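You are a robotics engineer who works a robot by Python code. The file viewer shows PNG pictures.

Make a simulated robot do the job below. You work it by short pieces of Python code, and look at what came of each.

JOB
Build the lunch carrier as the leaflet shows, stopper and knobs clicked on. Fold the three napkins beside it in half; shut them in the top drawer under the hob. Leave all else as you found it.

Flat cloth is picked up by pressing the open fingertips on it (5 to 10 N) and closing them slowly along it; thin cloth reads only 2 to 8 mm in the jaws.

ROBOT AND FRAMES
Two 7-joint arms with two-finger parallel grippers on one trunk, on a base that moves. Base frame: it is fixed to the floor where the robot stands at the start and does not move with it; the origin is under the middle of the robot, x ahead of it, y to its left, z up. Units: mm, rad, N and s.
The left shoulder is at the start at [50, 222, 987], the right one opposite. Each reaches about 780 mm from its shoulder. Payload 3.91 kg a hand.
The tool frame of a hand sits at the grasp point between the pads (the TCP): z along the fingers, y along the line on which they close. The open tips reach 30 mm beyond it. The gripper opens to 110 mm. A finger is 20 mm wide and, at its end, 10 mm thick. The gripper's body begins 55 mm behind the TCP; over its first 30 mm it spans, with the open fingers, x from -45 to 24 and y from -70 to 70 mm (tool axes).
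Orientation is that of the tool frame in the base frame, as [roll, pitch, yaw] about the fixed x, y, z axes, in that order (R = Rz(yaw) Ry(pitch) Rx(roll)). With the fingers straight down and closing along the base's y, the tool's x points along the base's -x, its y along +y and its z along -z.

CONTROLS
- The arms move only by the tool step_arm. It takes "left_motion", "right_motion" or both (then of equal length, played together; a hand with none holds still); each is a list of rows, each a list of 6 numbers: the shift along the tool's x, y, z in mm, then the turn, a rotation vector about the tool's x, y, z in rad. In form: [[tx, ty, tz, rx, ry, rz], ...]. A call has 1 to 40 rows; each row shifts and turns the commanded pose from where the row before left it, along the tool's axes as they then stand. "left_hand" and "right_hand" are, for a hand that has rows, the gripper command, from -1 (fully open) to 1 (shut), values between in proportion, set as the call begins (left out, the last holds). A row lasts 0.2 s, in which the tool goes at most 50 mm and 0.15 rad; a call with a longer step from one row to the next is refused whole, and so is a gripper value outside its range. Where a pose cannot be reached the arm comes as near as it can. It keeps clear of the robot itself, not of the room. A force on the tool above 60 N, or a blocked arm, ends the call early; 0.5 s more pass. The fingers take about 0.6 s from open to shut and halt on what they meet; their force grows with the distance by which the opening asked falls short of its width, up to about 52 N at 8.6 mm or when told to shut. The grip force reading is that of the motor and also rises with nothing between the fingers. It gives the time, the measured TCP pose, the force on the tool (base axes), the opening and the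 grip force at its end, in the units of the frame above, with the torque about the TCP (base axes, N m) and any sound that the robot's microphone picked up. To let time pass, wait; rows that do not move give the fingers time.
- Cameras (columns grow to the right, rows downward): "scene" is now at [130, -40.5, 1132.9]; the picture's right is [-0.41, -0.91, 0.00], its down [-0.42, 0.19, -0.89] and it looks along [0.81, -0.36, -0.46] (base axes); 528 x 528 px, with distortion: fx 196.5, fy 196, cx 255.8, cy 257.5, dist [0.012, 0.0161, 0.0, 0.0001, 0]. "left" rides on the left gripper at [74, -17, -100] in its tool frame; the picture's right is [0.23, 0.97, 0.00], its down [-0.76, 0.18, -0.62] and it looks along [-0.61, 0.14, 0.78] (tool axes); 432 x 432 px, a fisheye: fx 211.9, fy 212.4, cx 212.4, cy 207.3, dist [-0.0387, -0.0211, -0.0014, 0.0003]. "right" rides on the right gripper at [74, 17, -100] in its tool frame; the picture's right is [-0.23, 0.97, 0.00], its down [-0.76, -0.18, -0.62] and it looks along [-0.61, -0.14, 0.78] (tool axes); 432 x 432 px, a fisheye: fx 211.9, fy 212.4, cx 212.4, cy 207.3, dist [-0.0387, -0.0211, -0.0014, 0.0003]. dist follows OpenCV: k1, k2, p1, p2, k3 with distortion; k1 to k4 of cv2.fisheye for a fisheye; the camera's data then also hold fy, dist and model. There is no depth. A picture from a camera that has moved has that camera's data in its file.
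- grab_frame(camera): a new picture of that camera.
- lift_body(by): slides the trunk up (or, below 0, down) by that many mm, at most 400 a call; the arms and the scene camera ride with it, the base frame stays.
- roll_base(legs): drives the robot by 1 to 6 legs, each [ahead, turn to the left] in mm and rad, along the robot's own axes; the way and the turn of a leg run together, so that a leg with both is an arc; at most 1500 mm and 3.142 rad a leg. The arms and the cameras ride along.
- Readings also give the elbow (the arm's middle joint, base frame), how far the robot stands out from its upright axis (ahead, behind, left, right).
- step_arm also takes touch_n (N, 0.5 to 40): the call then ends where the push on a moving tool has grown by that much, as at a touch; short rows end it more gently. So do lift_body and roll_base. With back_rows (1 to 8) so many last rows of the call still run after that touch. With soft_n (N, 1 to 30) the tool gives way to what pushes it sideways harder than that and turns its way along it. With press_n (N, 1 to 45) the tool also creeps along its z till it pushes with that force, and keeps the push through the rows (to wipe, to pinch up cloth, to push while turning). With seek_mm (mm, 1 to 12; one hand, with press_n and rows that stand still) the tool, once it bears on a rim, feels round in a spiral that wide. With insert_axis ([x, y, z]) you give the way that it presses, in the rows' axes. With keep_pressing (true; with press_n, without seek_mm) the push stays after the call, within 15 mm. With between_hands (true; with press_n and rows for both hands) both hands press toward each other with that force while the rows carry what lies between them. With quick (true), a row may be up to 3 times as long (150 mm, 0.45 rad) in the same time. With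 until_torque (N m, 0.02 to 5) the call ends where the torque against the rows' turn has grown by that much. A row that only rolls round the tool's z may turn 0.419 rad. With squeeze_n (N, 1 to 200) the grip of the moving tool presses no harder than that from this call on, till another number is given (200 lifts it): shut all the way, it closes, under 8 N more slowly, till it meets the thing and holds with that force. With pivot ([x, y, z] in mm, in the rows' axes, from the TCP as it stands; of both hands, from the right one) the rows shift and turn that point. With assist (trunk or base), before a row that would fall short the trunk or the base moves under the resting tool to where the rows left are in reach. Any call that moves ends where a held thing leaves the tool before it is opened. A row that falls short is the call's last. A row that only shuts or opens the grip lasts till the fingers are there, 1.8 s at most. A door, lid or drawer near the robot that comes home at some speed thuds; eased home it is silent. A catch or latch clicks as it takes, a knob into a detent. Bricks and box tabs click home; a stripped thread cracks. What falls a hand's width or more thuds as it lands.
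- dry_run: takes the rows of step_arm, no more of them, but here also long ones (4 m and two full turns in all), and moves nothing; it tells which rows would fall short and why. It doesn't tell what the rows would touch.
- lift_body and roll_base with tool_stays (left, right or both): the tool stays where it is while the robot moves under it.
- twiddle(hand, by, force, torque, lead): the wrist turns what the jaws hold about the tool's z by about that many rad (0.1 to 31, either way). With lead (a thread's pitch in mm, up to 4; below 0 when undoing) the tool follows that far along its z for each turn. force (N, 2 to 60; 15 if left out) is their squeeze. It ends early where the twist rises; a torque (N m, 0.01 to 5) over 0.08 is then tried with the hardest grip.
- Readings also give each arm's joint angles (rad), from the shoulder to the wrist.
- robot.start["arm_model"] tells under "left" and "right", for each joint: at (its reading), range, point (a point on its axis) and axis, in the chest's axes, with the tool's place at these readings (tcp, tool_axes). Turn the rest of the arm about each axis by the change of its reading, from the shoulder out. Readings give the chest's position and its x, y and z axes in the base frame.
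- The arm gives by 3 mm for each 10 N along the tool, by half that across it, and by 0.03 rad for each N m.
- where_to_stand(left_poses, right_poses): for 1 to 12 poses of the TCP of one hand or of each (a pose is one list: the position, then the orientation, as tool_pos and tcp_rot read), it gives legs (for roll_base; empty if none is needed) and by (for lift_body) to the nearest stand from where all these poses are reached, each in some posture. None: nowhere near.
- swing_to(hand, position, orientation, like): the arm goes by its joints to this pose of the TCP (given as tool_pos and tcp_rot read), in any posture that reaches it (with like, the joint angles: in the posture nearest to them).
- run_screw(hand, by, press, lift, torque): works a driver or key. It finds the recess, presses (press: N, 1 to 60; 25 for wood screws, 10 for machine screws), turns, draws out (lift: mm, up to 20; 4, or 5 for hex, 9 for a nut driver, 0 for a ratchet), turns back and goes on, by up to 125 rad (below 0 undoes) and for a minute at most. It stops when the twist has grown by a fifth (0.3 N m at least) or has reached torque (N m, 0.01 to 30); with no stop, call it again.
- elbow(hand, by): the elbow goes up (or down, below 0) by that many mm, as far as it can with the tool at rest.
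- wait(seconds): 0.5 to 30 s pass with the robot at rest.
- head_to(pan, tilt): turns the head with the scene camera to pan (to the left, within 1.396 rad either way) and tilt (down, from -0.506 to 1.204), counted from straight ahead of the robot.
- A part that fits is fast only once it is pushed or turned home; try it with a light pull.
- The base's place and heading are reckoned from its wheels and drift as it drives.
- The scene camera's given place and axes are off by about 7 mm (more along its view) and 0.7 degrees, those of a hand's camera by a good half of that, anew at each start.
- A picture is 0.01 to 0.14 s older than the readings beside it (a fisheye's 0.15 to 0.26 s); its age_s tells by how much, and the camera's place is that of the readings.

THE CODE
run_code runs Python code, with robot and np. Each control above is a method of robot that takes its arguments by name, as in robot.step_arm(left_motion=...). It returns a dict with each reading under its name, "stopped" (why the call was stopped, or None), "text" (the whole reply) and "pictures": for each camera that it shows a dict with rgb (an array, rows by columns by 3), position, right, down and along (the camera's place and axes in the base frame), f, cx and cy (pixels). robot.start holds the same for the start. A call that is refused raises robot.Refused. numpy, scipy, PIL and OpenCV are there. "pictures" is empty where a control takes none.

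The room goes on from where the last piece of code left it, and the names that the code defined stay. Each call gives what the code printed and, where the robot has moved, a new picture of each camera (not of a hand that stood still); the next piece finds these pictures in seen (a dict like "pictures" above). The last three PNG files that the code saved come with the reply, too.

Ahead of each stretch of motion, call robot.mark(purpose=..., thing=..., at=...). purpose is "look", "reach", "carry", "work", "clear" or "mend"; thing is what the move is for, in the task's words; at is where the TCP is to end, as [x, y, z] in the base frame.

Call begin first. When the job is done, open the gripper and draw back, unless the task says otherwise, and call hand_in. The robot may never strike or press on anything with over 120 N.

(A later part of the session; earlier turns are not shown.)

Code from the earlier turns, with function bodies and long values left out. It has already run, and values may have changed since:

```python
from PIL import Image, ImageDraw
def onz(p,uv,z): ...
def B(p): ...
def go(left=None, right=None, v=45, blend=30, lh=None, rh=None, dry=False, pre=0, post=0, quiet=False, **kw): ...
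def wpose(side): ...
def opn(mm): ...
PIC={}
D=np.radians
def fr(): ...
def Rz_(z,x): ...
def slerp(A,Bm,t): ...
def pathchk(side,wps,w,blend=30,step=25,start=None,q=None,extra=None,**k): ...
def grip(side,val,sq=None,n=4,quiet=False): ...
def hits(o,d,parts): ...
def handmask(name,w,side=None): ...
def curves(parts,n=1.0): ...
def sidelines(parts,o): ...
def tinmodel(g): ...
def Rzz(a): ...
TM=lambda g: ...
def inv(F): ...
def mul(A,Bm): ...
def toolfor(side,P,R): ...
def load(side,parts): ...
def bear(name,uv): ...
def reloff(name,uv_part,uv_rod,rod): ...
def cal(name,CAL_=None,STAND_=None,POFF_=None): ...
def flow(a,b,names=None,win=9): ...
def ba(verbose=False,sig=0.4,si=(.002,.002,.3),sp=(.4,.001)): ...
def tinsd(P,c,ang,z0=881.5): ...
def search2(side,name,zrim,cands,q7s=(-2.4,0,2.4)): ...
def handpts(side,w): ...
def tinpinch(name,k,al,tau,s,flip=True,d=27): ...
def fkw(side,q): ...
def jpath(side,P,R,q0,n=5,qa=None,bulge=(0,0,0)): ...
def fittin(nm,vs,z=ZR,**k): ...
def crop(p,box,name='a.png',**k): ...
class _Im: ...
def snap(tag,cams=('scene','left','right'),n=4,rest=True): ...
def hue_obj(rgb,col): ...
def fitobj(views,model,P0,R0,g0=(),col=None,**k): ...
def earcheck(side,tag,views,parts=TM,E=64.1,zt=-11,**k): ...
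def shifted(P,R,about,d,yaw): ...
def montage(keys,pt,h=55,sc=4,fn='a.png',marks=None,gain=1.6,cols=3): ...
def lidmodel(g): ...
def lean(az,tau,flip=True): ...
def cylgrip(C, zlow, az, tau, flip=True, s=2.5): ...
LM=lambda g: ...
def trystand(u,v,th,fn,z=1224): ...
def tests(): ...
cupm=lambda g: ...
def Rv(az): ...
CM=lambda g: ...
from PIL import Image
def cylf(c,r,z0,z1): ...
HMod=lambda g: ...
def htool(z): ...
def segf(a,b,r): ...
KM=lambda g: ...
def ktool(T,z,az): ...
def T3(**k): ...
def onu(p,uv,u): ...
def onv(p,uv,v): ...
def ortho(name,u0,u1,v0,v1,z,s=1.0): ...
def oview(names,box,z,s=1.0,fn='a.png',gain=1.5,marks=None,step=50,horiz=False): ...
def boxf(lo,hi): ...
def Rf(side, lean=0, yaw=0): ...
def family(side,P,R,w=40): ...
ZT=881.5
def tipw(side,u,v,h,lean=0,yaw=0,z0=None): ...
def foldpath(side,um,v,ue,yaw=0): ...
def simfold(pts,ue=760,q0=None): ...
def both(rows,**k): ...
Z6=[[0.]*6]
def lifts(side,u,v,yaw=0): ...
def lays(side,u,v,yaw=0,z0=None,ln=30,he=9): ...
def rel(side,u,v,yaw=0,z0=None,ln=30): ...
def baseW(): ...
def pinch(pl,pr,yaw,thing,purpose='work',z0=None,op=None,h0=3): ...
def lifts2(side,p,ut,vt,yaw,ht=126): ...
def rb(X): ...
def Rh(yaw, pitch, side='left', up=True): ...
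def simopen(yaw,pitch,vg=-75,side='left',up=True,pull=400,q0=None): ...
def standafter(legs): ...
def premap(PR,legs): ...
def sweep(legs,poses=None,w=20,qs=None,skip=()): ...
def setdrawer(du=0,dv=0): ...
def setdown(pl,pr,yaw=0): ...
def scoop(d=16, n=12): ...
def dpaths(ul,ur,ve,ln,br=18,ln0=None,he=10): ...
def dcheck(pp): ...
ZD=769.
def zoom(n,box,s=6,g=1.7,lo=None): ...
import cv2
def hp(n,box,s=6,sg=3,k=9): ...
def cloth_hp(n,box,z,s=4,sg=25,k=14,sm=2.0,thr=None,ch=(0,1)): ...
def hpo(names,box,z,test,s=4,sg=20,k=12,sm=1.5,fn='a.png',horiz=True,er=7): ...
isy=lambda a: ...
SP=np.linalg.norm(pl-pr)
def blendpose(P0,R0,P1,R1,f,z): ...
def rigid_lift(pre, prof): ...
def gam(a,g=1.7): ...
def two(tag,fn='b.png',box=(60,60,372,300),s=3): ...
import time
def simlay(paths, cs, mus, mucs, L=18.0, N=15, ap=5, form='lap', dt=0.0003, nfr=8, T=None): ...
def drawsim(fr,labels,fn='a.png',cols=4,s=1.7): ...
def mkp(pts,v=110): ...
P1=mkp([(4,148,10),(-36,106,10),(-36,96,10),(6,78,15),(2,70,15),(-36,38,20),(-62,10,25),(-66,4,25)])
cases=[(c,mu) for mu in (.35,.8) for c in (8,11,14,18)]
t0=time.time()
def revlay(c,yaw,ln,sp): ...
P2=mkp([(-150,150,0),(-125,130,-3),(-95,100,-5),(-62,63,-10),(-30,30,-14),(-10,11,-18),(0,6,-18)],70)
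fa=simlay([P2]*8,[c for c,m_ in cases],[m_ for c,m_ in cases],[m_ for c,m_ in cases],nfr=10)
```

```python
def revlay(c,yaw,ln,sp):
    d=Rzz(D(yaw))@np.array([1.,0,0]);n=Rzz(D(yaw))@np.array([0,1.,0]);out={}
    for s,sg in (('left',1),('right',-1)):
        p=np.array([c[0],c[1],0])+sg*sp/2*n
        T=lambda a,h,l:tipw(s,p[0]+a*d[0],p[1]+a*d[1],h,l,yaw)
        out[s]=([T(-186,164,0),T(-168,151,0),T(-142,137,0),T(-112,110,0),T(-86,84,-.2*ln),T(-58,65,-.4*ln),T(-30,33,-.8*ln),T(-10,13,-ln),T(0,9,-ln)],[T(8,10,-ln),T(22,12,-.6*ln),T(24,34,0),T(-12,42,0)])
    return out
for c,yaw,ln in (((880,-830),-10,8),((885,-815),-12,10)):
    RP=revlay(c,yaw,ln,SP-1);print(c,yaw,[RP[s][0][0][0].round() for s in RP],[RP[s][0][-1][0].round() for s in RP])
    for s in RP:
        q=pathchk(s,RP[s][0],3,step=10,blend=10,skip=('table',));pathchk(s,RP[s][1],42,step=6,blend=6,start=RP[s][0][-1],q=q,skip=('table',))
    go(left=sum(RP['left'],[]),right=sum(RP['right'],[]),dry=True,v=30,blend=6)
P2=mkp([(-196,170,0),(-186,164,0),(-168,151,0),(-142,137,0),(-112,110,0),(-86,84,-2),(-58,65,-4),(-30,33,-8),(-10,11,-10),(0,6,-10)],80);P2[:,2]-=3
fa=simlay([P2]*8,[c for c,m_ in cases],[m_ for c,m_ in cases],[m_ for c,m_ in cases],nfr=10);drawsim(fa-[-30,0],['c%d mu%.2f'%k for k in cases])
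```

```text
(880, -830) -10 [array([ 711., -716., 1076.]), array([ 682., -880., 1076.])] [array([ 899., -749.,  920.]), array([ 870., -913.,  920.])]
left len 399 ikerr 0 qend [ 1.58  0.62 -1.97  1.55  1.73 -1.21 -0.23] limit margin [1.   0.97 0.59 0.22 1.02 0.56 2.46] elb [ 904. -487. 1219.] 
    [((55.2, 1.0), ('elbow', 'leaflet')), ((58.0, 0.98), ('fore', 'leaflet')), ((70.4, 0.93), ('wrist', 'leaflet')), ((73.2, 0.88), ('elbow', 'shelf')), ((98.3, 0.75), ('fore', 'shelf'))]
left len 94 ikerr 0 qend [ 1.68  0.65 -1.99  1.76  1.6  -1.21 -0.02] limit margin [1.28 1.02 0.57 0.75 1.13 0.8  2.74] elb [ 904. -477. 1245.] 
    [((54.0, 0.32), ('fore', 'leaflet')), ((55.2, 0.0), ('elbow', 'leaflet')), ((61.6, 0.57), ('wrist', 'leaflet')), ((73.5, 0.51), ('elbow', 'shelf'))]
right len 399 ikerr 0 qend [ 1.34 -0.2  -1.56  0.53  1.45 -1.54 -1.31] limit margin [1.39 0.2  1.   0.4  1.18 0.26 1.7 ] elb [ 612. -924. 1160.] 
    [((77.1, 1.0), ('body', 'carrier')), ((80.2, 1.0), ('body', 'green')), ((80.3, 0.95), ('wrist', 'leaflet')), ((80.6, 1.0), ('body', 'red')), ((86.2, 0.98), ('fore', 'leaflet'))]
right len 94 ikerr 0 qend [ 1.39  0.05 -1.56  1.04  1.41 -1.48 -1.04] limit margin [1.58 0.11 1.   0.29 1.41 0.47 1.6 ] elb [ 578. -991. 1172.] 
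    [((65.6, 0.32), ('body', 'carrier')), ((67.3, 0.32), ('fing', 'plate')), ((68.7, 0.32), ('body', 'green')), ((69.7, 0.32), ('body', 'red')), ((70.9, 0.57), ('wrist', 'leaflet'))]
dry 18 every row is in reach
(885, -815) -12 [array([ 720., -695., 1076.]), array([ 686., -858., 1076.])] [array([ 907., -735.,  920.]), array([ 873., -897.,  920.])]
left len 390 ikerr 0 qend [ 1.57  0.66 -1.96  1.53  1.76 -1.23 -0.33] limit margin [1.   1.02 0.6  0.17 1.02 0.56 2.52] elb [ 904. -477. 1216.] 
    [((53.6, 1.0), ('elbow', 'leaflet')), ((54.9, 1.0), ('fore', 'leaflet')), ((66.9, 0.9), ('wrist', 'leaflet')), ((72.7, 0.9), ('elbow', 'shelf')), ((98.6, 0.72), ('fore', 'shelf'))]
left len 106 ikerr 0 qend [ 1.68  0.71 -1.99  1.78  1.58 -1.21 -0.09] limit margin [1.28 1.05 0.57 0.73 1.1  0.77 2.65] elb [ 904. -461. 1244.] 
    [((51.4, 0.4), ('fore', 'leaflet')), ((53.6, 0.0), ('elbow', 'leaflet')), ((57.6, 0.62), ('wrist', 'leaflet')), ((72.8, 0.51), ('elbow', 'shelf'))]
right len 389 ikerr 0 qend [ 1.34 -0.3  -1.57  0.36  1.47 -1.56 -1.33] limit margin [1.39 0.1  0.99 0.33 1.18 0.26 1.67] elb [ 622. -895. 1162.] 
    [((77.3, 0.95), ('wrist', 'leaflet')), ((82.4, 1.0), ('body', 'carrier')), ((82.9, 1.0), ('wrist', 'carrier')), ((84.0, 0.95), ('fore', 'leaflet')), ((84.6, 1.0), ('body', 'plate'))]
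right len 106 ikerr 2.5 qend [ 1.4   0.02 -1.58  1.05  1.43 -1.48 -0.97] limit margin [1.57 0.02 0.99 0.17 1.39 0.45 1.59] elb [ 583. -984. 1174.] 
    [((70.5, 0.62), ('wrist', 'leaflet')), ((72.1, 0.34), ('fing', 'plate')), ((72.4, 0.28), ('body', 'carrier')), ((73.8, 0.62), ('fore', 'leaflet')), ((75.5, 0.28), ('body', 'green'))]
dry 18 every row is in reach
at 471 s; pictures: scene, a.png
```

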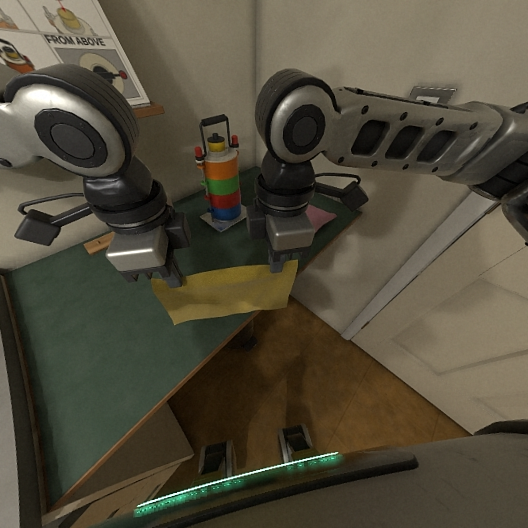

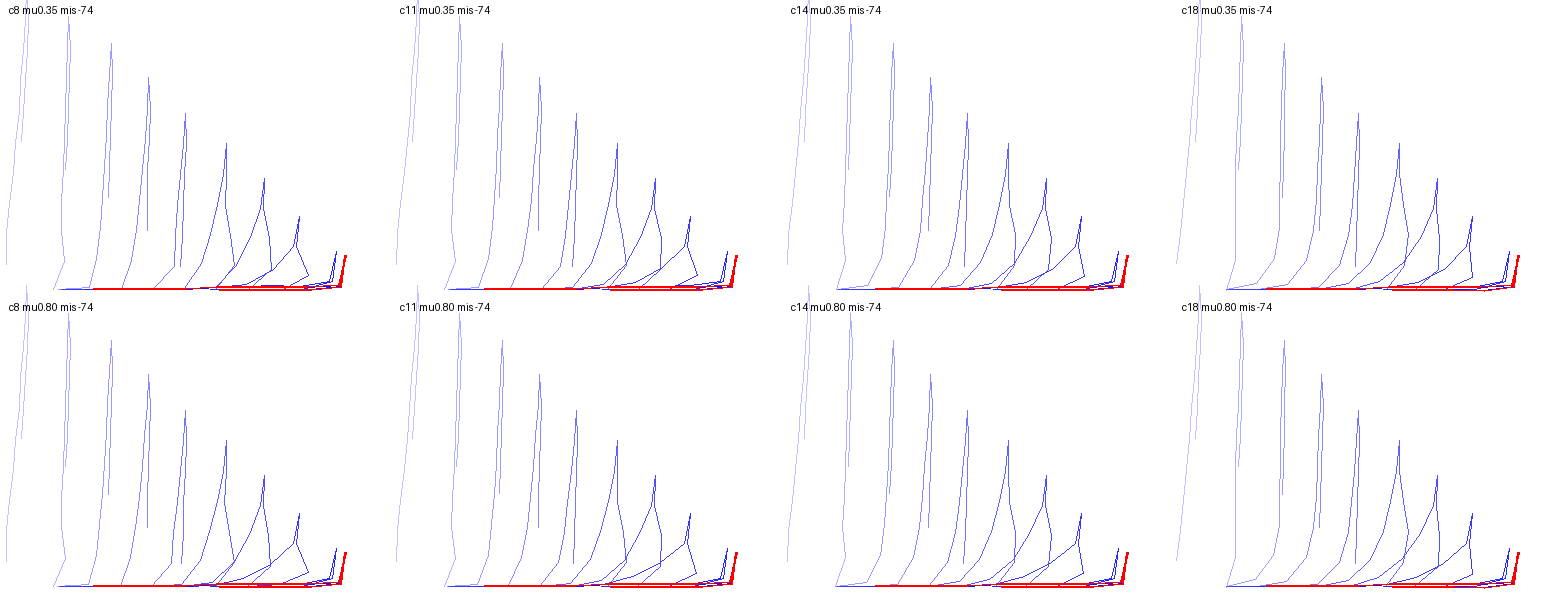

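```python
RP=revlay((878,-835),-12,8,SP-1)
go(left=sum(RP['left'],[]),right=sum(RP['right'],[]),dry=True,v=30,blend=6)
robot.mark(purpose='mend',thing='yellow napkin',at=list(B(RP['left'][0][-1][0])))
go(left=RP['left'][0],right=RP['right'][0],v=17,blend=8)
snap('114')
oview(['L114','R114','S114'],(680,940,-1000,-640),ZT+2,1.8,'a.png',gain=1.8,horiz=True)
two('114',box=(20,60,412,330),s=2)
```

```text
dry 18 every row is in reach
t 476.3 stopped: None | base [150.2, -732.7, -1.057] chest [152.5, -733.2, 1225.0] out [600.0, 290.0, 450.0, 290.0]
  left W [ 898.9 -753.8  920.1] z [-0.136  0.03  -0.99 ] y [ 0.969 -0.202 -0.139] F [-0.6  1.2  3. ] T [-0.4   0.06 -0.12] w 2.0 g 26.9 elb [ 903. -493. 1216.] q [1.564, 0.604, -1.95, 1.527, 1.726, -1.223, -0.264]
  right W [ 864.5 -918.6  920. ] z [-0.132  0.025 -0.991] y [-0.968  0.211  0.134] F [ 0.1 -1.7 -0.9] T [ 0.16 -0.05  0.06] w 2.0 g 29.8 elb [ 605. -937. 1156.] q [1.33, -0.147, -1.534, 0.604, 1.415, -1.545, -1.239]
  >> left joints allow a turn about the tool's z of: [2.618, -3.491]
  >> right joints allow a turn about the tool's z of: [4.189, -1.745]
at 477 s; pictures: scene, right, left, a.png, b.png
```

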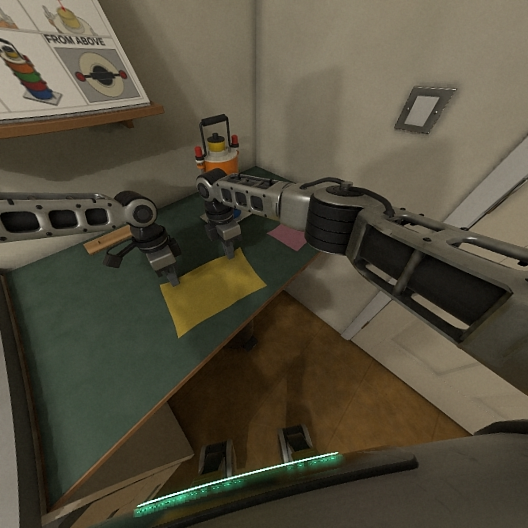

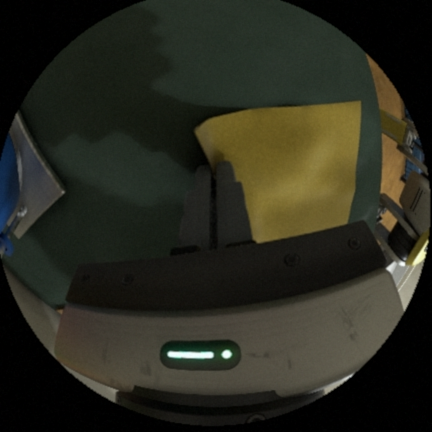

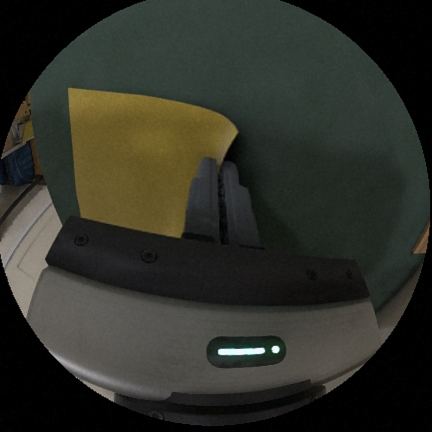

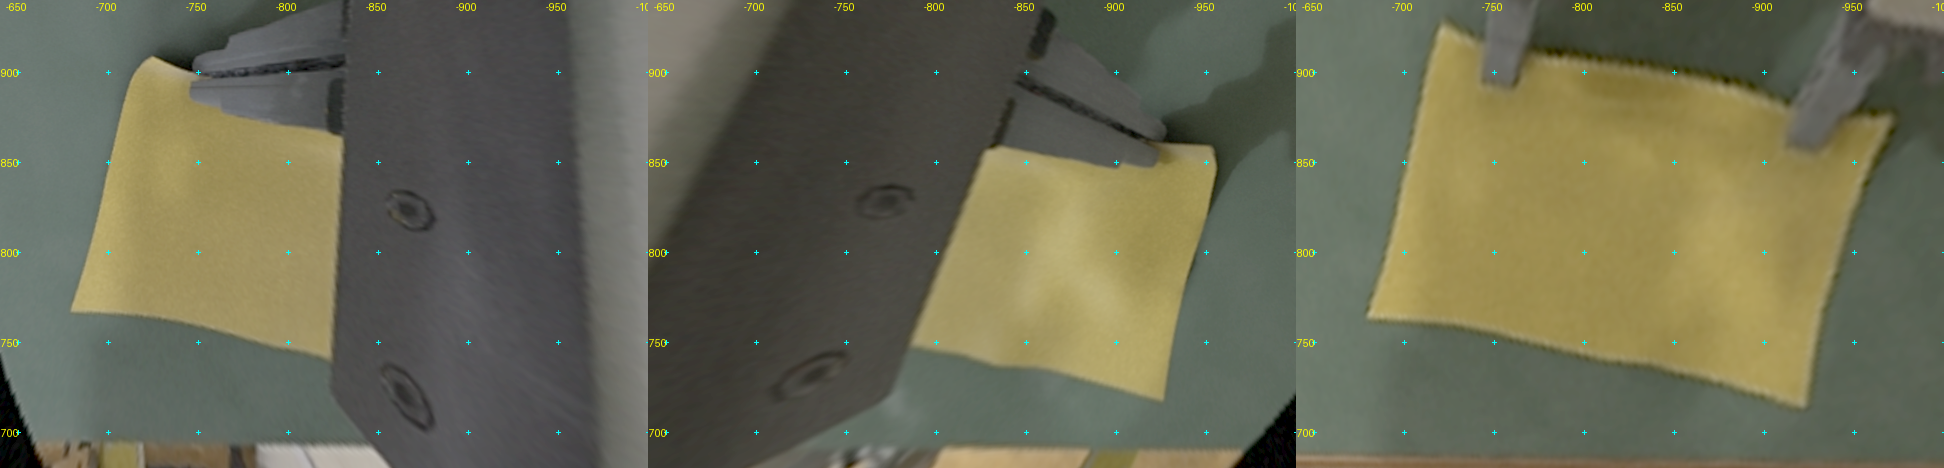

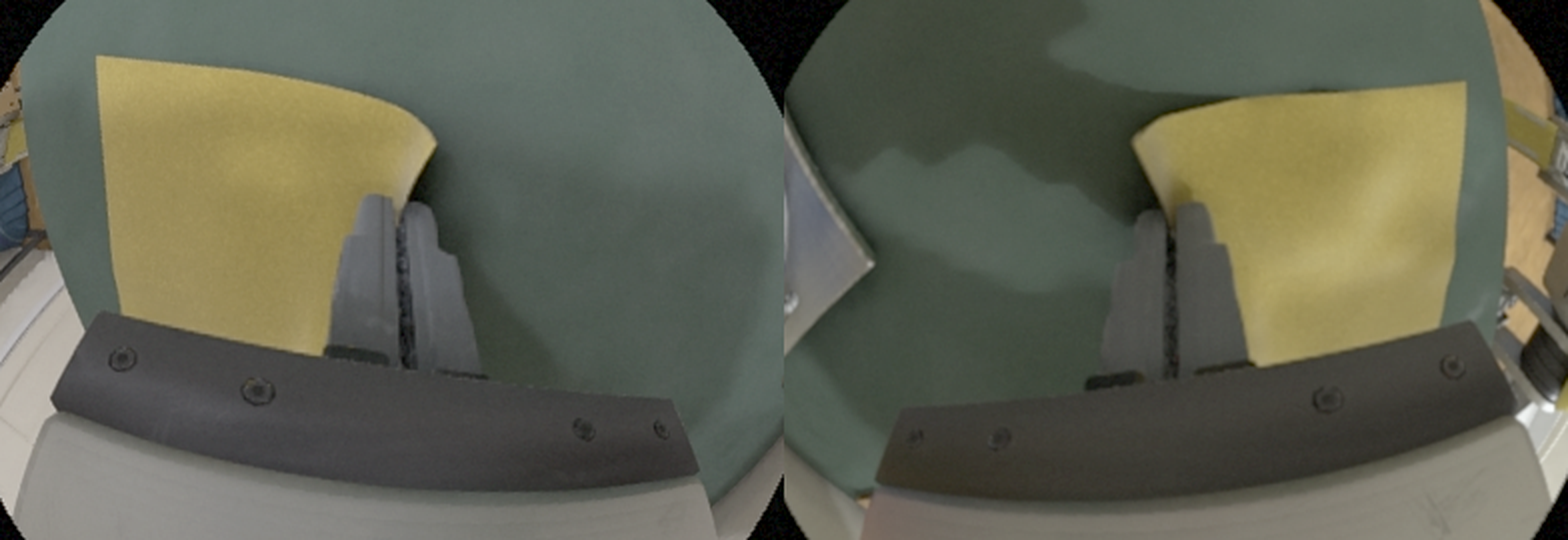

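```python
go(left=RP['left'][1][:2],right=RP['right'][1][:2],v=7,blend=2,lh=opn(18),rh=opn(18),pre=2,squeeze_n=200,quiet=True)
go(left=RP['left'][1][2:],right=RP['right'][1][2:],v=18,blend=8,lh=opn(42),rh=opn(42))
snap('115',n=8)
oview(['L115','R115','S115'],(680,940,-1000,-640),ZT+2,1.8,'a.png',gain=1.8,horiz=True)
two('115',box=(20,60,412,330),s=2)
```

```text
t 480.3 stopped: None | base [150.2, -732.7, -1.057] chest [152.5, -733.2, 1224.8] out [570.0, 290.0, 460.0, 290.0]
  left W [ 883.3 -751.1  953.7] z [ 0.005  0.004 -1.   ] y [ 0.978 -0.208  0.004] F [ 2.  -0.3  0.1] T [ 0.25  0.16 -0.16] w 41.8 g 0.0 elb [ 904. -482. 1245.] q [1.682, 0.635, -1.988, 1.742, 1.599, -1.215, -0.058]
  right W [ 848.3 -913.   953.6] z [ 0.003 -0.003 -1.   ] y [-0.977  0.213 -0.004] F [ 0.6 -2.  -1.1] T [ 0.36  0.03 -0.05] w 41.8 g 0.1 elb [ 573. -997. 1172.] q [1.391, 0.08, -1.559, 1.084, 1.41, -1.482, -0.988]
  >> left joints allow a turn about the tool's z of: [2.793, -2.967]
  >> right joints allow a turn about the tool's z of: [4.014, -1.92]
at 481 s; pictures: scene, right, left, a.png, b.png
```

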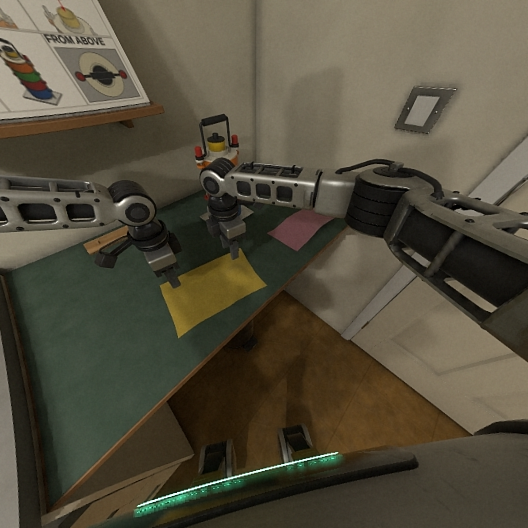

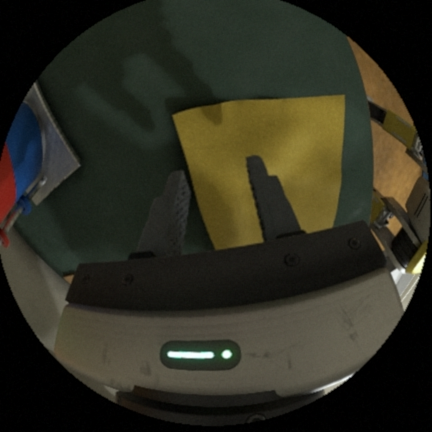

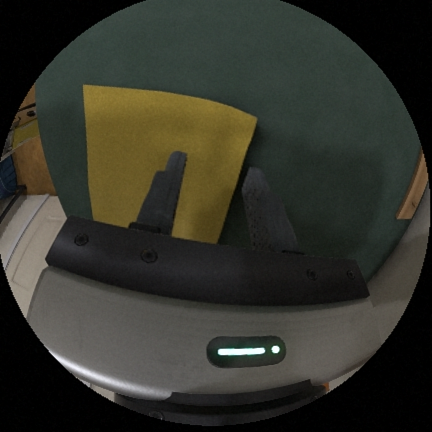

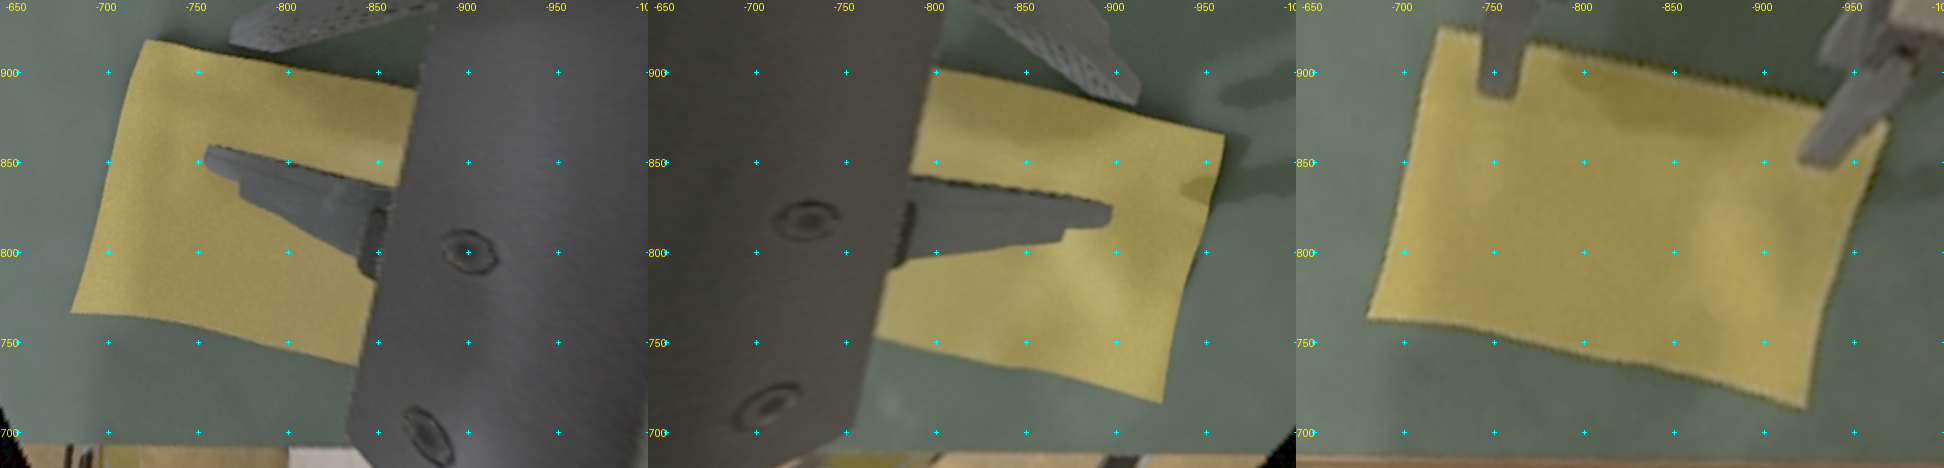

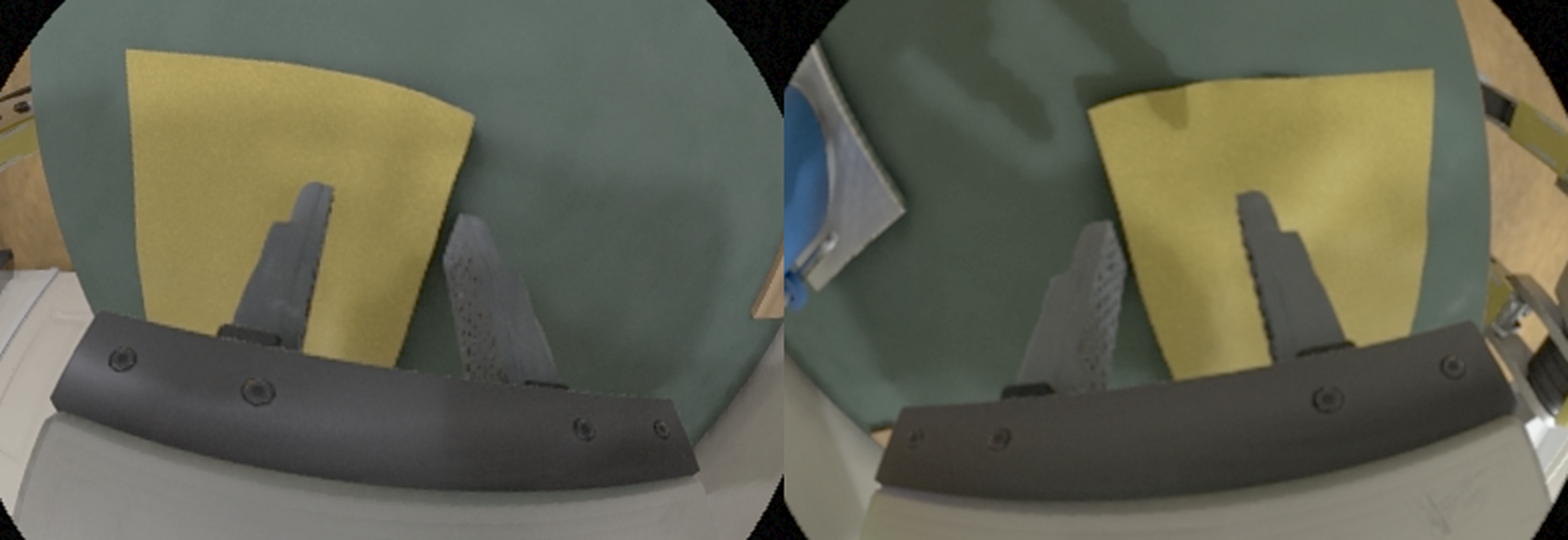

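```python
crop(PIC['S115'],(150,235,280,345),'a.png',gain=1.6,scale=8)
def ys(n):
    a=PIC[n]['rgb'].astype(float);return (a[...,0]-a[...,2])
def outline(n,z,test=isy):
    a=PIC[n]['rgb'];big=cv2.resize(a,None,fx=4,fy=4,interpolation=cv2.INTER_CUBIC).astype(np.float32)
    m=test(big).astype(np.uint8);cs,_=cv2.findContours(m,cv2.RETR_EXTERNAL,cv2.CHAIN_APPROX_NONE)
    return cs
for n,uv in (('L115',(257.3,117.5)),('R115',(172.3,115))):
    for z in (2,8,14,20): print(n,z,onz(cal(n),uv,ZT+z).round(1))
for n,uv in (('L115',(83,84.5)),('R115',(345,94.5))): print('free',onz(cal(n),uv,ZT+1).round(1))
```

```text
L115 2 [ 918.5 -720.6  883.5]
L115 8 [ 917.2 -719.1  889.5]
L115 14 [ 915.8 -717.6  895.5]
L115 20 [ 914.4 -716.2  901.5]
R115 2 [ 864.6 -959.4  883.5]
R115 8 [ 862.9 -960.2  889.5]
R115 14 [ 861.2 -961.   895.5]
R115 20 [ 859.5 -961.7  901.5]
free [ 766.5 -679.4  882.5]
free [ 714.7 -924.4  882.5]
at 481 s; pictures: a.png
```

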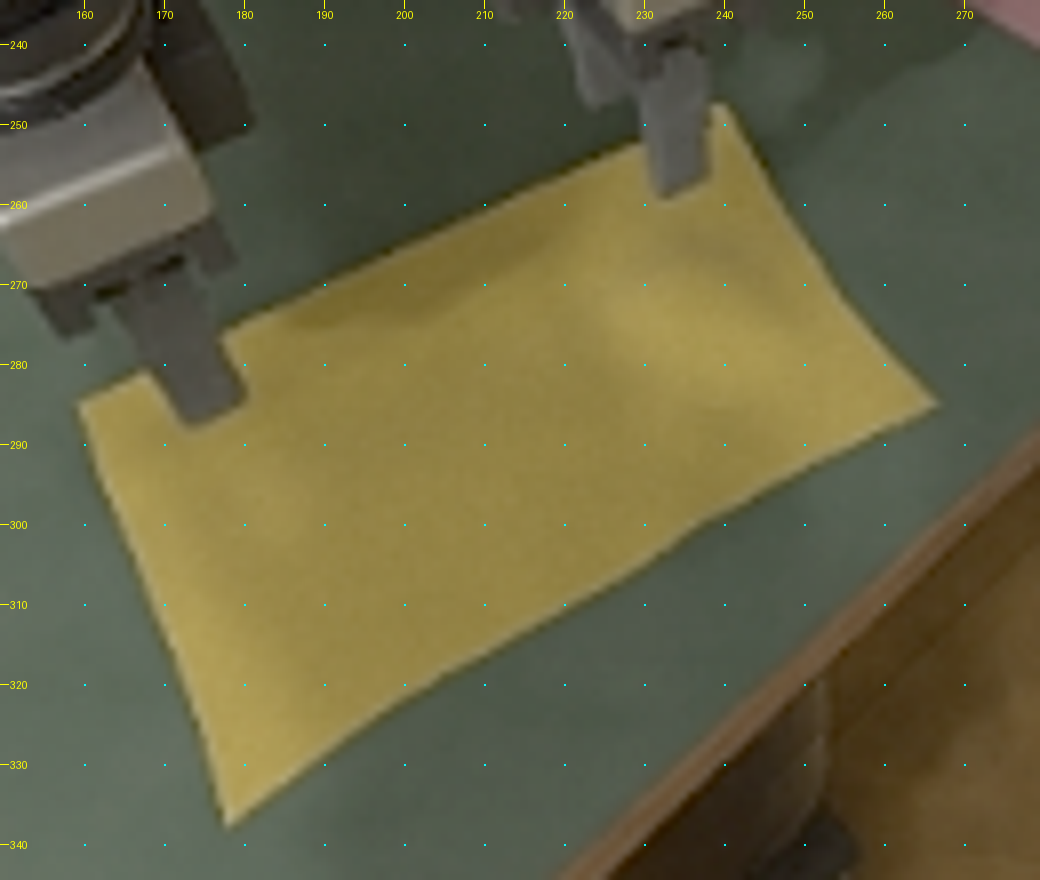

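```python
p=cal('S115')
for nm,uv in (('freeL',(177.8,338.2)),('freeR',(266.8,285))): print(nm,onz(p,uv,ZT+1).round(1))
for nm,uv in (('foldL',(159,285)),('foldR',(239.8,247))):
    for z in (2,8,14,20): print(nm,z,onz(p,uv,ZT+z).round(1))
```

```text
freeL [ 763.7 -678.8  882.5]
freeR [ 713.9 -923.2  882.5]
foldL 2 [ 925.3 -719.1  883.5]
foldL 8 [ 920.1 -718.8  889.5]
foldL 14 [ 914.9 -718.4  895.5]
foldL 20 [ 909.6 -718.   901.5]
foldR 2 [ 872.5 -970.   883.5]
foldR 8 [ 868.  -966.3  889.5]
foldR 14 [ 863.4 -962.6  895.5]
foldR 20 [ 858.9 -958.9  901.5]
at 481 s; pictures: none, as the robot has not moved
```

```python
pL=np.array([885.,-751.5]);pR=np.array([846.5,-912.5]);yw=-13
d=np.array([np.cos(D(yw)),np.sin(D(yw))])
robot.mark(purpose='mend',thing='yellow napkin',at=list(B([*pL,ZT+30])))
go(left=[tipw('left',*(pL-5*d),19,0,yw),tipw('left',*(pL-1*d),9,0,yw),tipw('left',*pL,3,0,yw)],right=[tipw('right',*(pR-5*d),19,0,yw),tipw('right',*(pR-1*d),9,0,yw),tipw('right',*pR,3,0,yw)],v=9,blend=3,lh=opn(37),rh=opn(37),quiet=True)
both(Z6*4,press_n=8)
snap('116',n=8,rest=False)
oview(['L116','R116','S116'],(680,940,-1000,-640),ZT+2,1.8,'a.png',gain=1.8,horiz=True)
two('116',box=(20,60,412,330),s=2)
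```

```text
t 483.6 stopped: None | base [150.2, -732.7, -1.057] chest [151.9, -732.4, 1225.0] out [570.0, 290.0, 450.0, 290.0]
  left W [ 884.3 -751.2  911.5] z [-0.001 -0.004 -1.   ] y [ 0.974 -0.225  0.   ] F [2.1 1.2 6.5] T [-0.03  0.09 -0.14] w 37.1 g 0.2 elb [ 903. -489. 1221.] q [1.587, 0.614, -2.007, 1.684, 1.536, -1.141, -0.084]
  right W [ 847.  -912.9  911.2] z [ 0. -0. -1.] y [-0.976  0.219 -0.   ] F [-0.1 -2.9  9.7] T [0.17 0.23 0.07] w 36.8 g 0.2 elb [ 573. -989. 1149.] q [1.314, 0.056, -1.581, 1.018, 1.365, -1.417, -1.012]
  >> left joints allow a turn about the tool's z of: [2.793, -2.967]
  >> right joints allow a turn about the tool's z of: [4.014, -1.92]
at 484 s; pictures: scene, right, left, a.png, b.png
```

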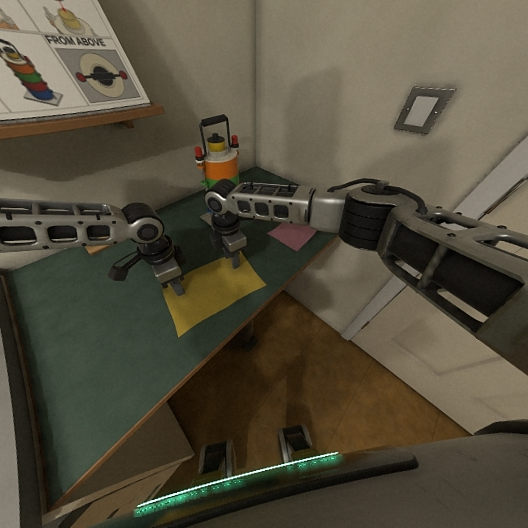

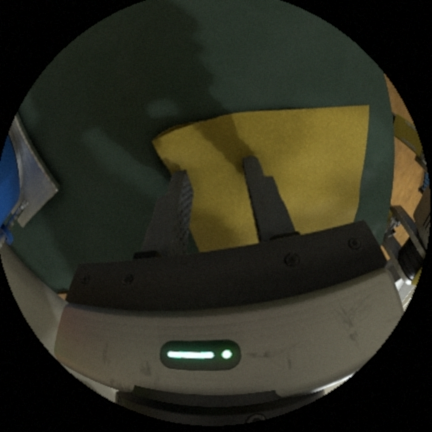

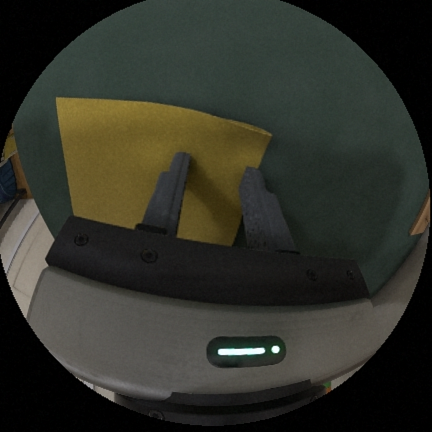

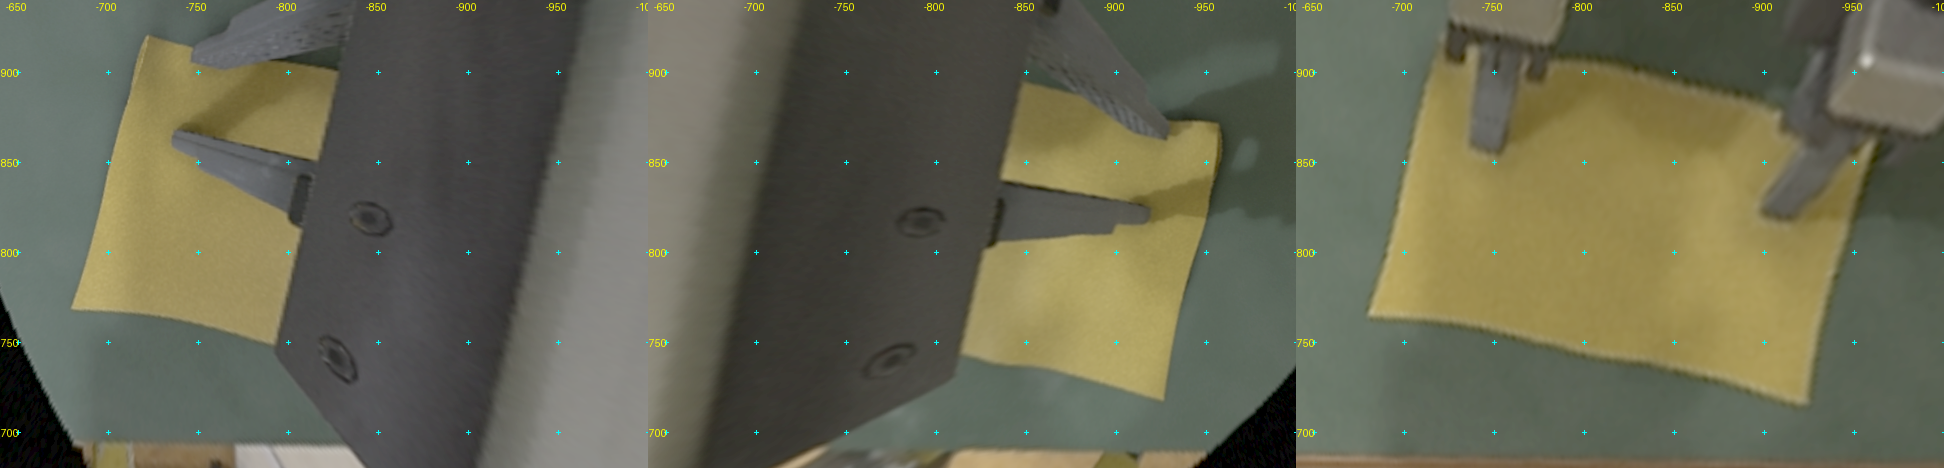

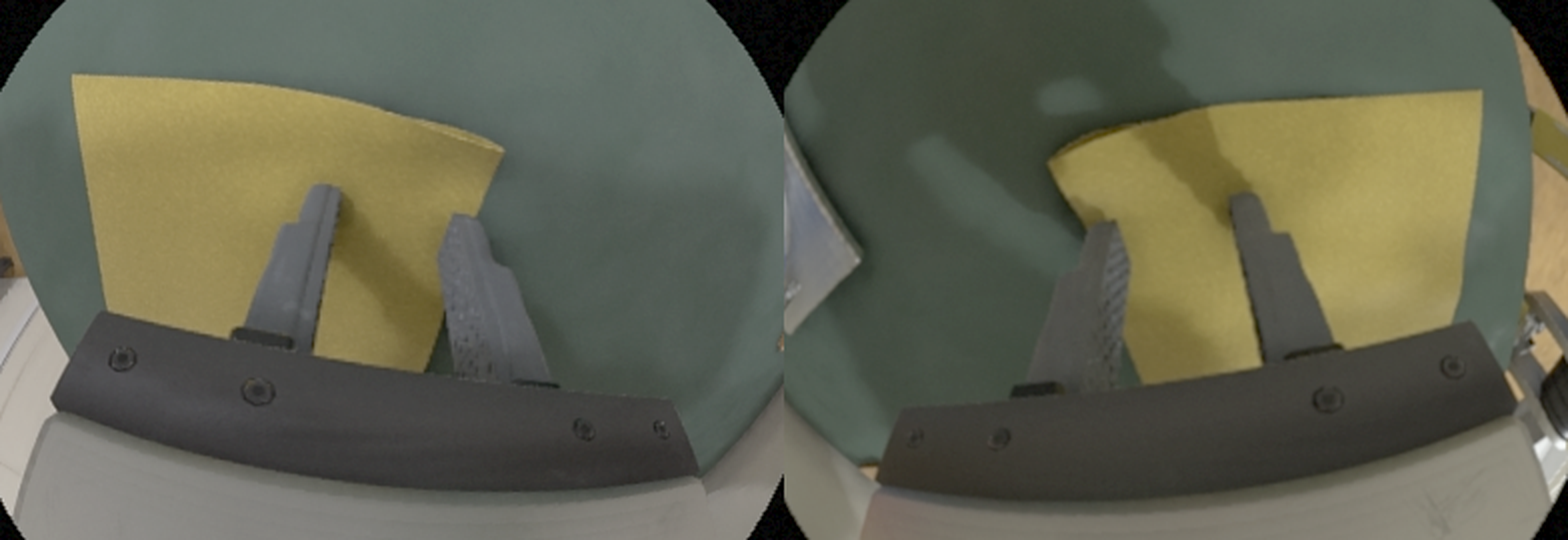

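```python
both(Z6*6,press_n=8,left_hand=1,right_hand=1,squeeze_n=7.5)
snap('117',n=8,rest=False)
oview(['L117','R117','S117'],(680,940,-1000,-640),ZT+2,1.8,'a.png',gain=1.8,horiz=True)
two('117',box=(20,60,412,330),s=2)
```

```text
t 487.6 stopped: None | base [150.2, -732.7, -1.057] chest [152.1, -732.6, 1224.8] out [570.0, 290.0, 450.0, 290.0]
  left W [ 885.1 -752.4  911.5] z [ 0.003 -0.01  -1.   ] y [ 0.975 -0.223  0.006] F [ 3.3 -1.8  7. ] T [-0.23 -0.   -0.09] w 2.0 g 6.5 elb [ 903. -488. 1220.] q [1.585, 0.616, -2.004, 1.686, 1.529, -1.14, -0.079]
  right W [ 848.6 -911.7  911.2] z [ 0.001  0.002 -1.   ] y [-0.976  0.219 -0.   ] F [ 1.  -0.6  9.5] T [ 0.1  -0.27 -0.08] w 2.0 g 6.1 elb [ 575. -988. 1149.] q [1.312, 0.051, -1.578, 1.011, 1.363, -1.417, -1.016]
  >> left joints allow a turn about the tool's z of: [2.793, -2.967]
  >> right joints allow a turn about the tool's z of: [4.014, -1.92]
at 488 s; pictures: scene, right, left, a.png, b.png
```

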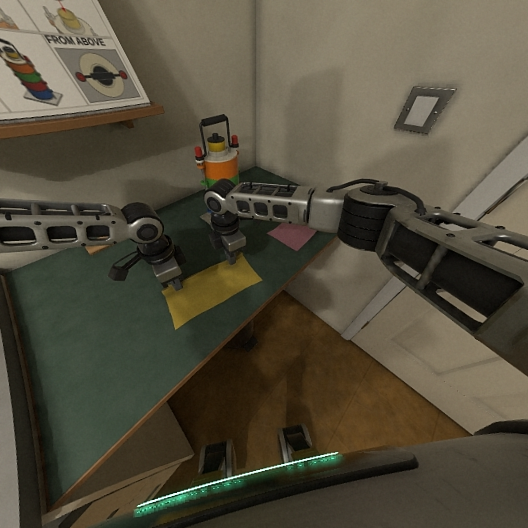

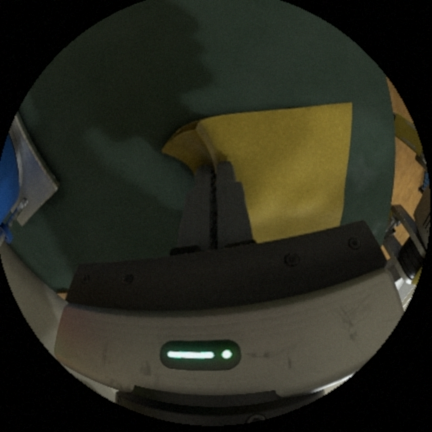

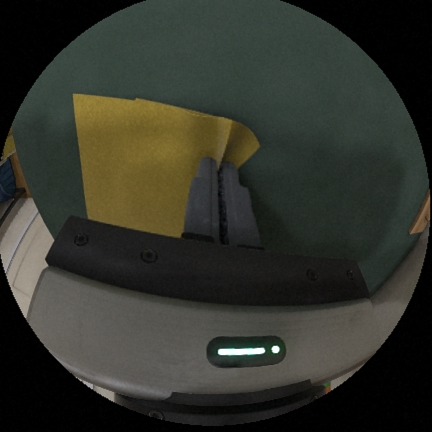

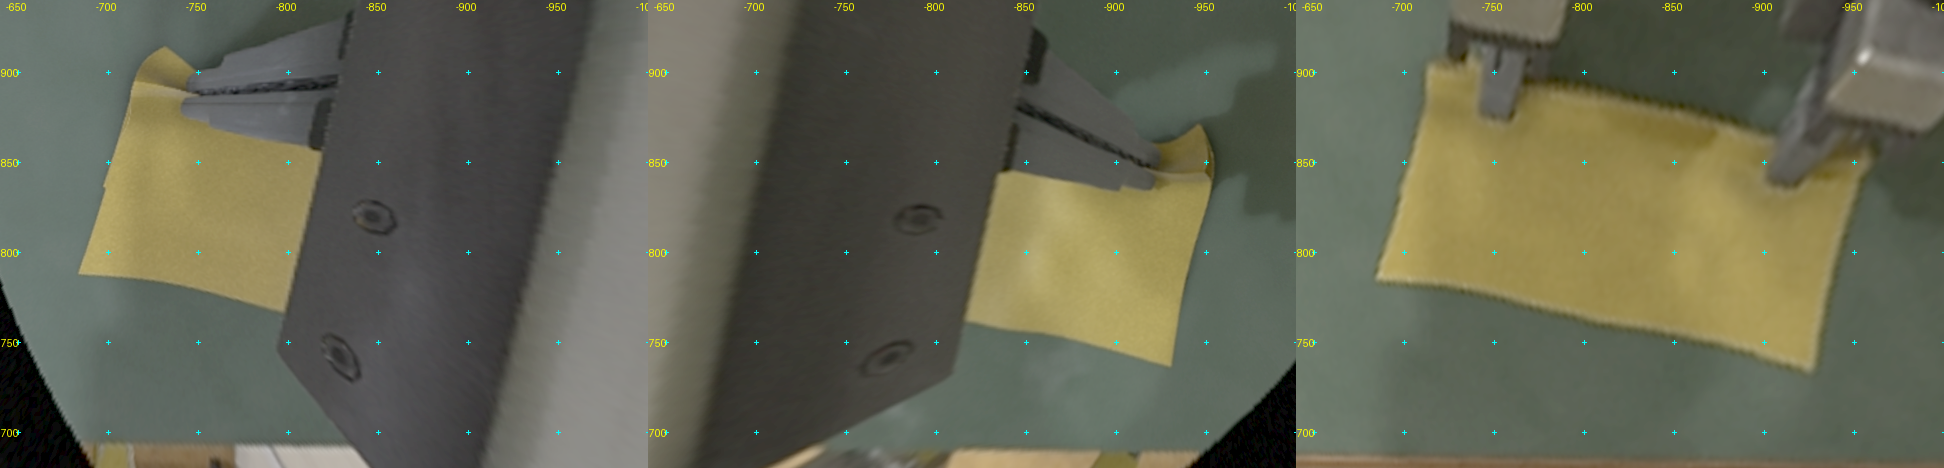

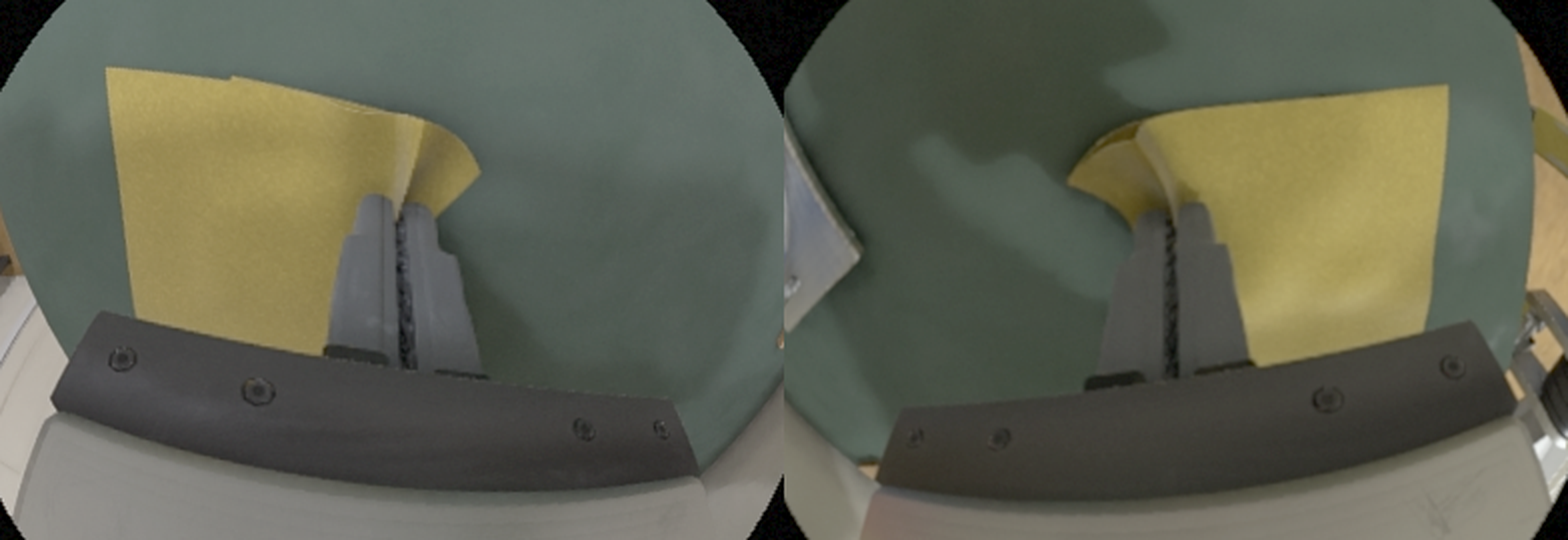

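```python
pl,_=wpose('left');pr,_=wpose('right');SP=np.linalg.norm(pl-pr);print(SP)
legs=[[0,2.19]]
HT=ZT+166-ZD
tgt={'left':tipw('left',343,-281,HT,0,90,ZD),'right':tipw('right',343+SP-.5,-281,HT,0,90,ZD)}
pre={s:premap(tgt[s],legs) for s in tgt}
LP=rigid_lift(pre,[(0,.15),(.06,.45),(.2,.72),(.4,.9),(.7,.98),(1,1)])
qs={s:pathchk(s,LP[s],3,skip=('table',)) for s in LP}
t=go(left=LP['left'],right=LP['right'],v=25,blend=15,dry=True)
sweep(legs,pre,3,qs)
assert 'every row' in t
robot.mark(purpose='carry',thing='yellow napkin',at=list(B([343,-160,ZD+40])))
go(left=LP['left'],right=LP['right'],v=22,blend=15,lh=1,rh=1,squeeze_n=25)
snap('118')
Image.fromarray(np.hstack([zoom('L118',(180,70,260,175),8),zoom('R118',(170,70,250,175),8)])).save('b.png')
crop(PIC['S118'],(130,240,330,380),'a.png',gain=1.6,scale=5)
```

```text
163.3634598066532
left len 252 ikerr 0 qend [ 1.93  0.61 -1.78  2.17  1.81 -1.41 -0.04] limit margin [1.04 1.01 0.56 0.34 1.05 0.59 2.92] elb [ 891. -482. 1310.] 
    [((56.6, 0.0), ('elbow', 'leaflet')), ((67.0, 0.0), ('fore', 'leaflet')), ((71.5, 0.2), ('wrist', 'leaflet')), ((74.1, 0.1), ('elbow', 'shelf')), ((88.2, 0.6), ('body', 'leaflet'))]
right len 303 ikerr 0 qend [ 1.54  0.52 -1.38  2.11  1.63 -1.73  0.  ] limit margin [1.43 0.45 0.99 0.4  1.23 0.27 1.99] elb [  476. -1084.  1219.] 
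    [((91.2, 0.08), ('wrist', 'leaflet')), ((98.7, 0.17), ('fore', 'leaflet')), ((103.4, 0.0), ('body', 'plate')), ((104.4, 0.25), ('body', 'leaflet')), ((105.2, 0.0), ('body', 'carrier'))]
dry 14 every row is in reach
end [ 431. -611.    0.] 1.545 corner 319.0 [((54.0, 8), ('right', 'elbow', 'leaflet')), ((72.0, 8), ('right', 'elbow', 'shelf')), ((74.0, 8), ('right', 'fore', 'leaflet')), ((94.0, 8), ('right', 'fore', 'shelf')), ((102.0, 0), ('left', 'elbow', 'shelf')), ((105.0, 6), ('left', 'fing', 'hob'))]
t 491.0 stopped: None | base [150.2, -732.7, -1.057] chest [152.7, -733.3, 1227.3] out [390.0, 290.0, 440.0, 420.0]
  left W [ 751.3 -730.7 1074.1] z [-0.009  0.006 -1.   ] y [ 0.814 -0.581 -0.011] F [-0.3 -1.4  0.9] T [ 0.2  -0.02 -0.16] w 2.0 g 25.1 elb [ 892. -483. 1309.] q [1.913, 0.611, -1.791, 2.171, 1.801, -1.401, -0.04]
  right W [ 655.  -863.6 1073.2] z [-0.001 -0.003 -1.   ] y [-0.813  0.582 -0.   ] F [ 0.6 -2.  -0.3] T [ 0.39 -0.02  0.04] w 2.0 g 25.3 elb [  476. -1084.  1215.] q [1.511, 0.524, -1.379, 2.126, 1.613, -1.738, 0.01]
  >> left joints allow a turn about the tool's z of: [2.967, -3.491]
  >> right joints allow a turn about the tool's z of: [2.967, -2.967]
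at 492 s; pictures: scene, right, left, b.png, a.png
```

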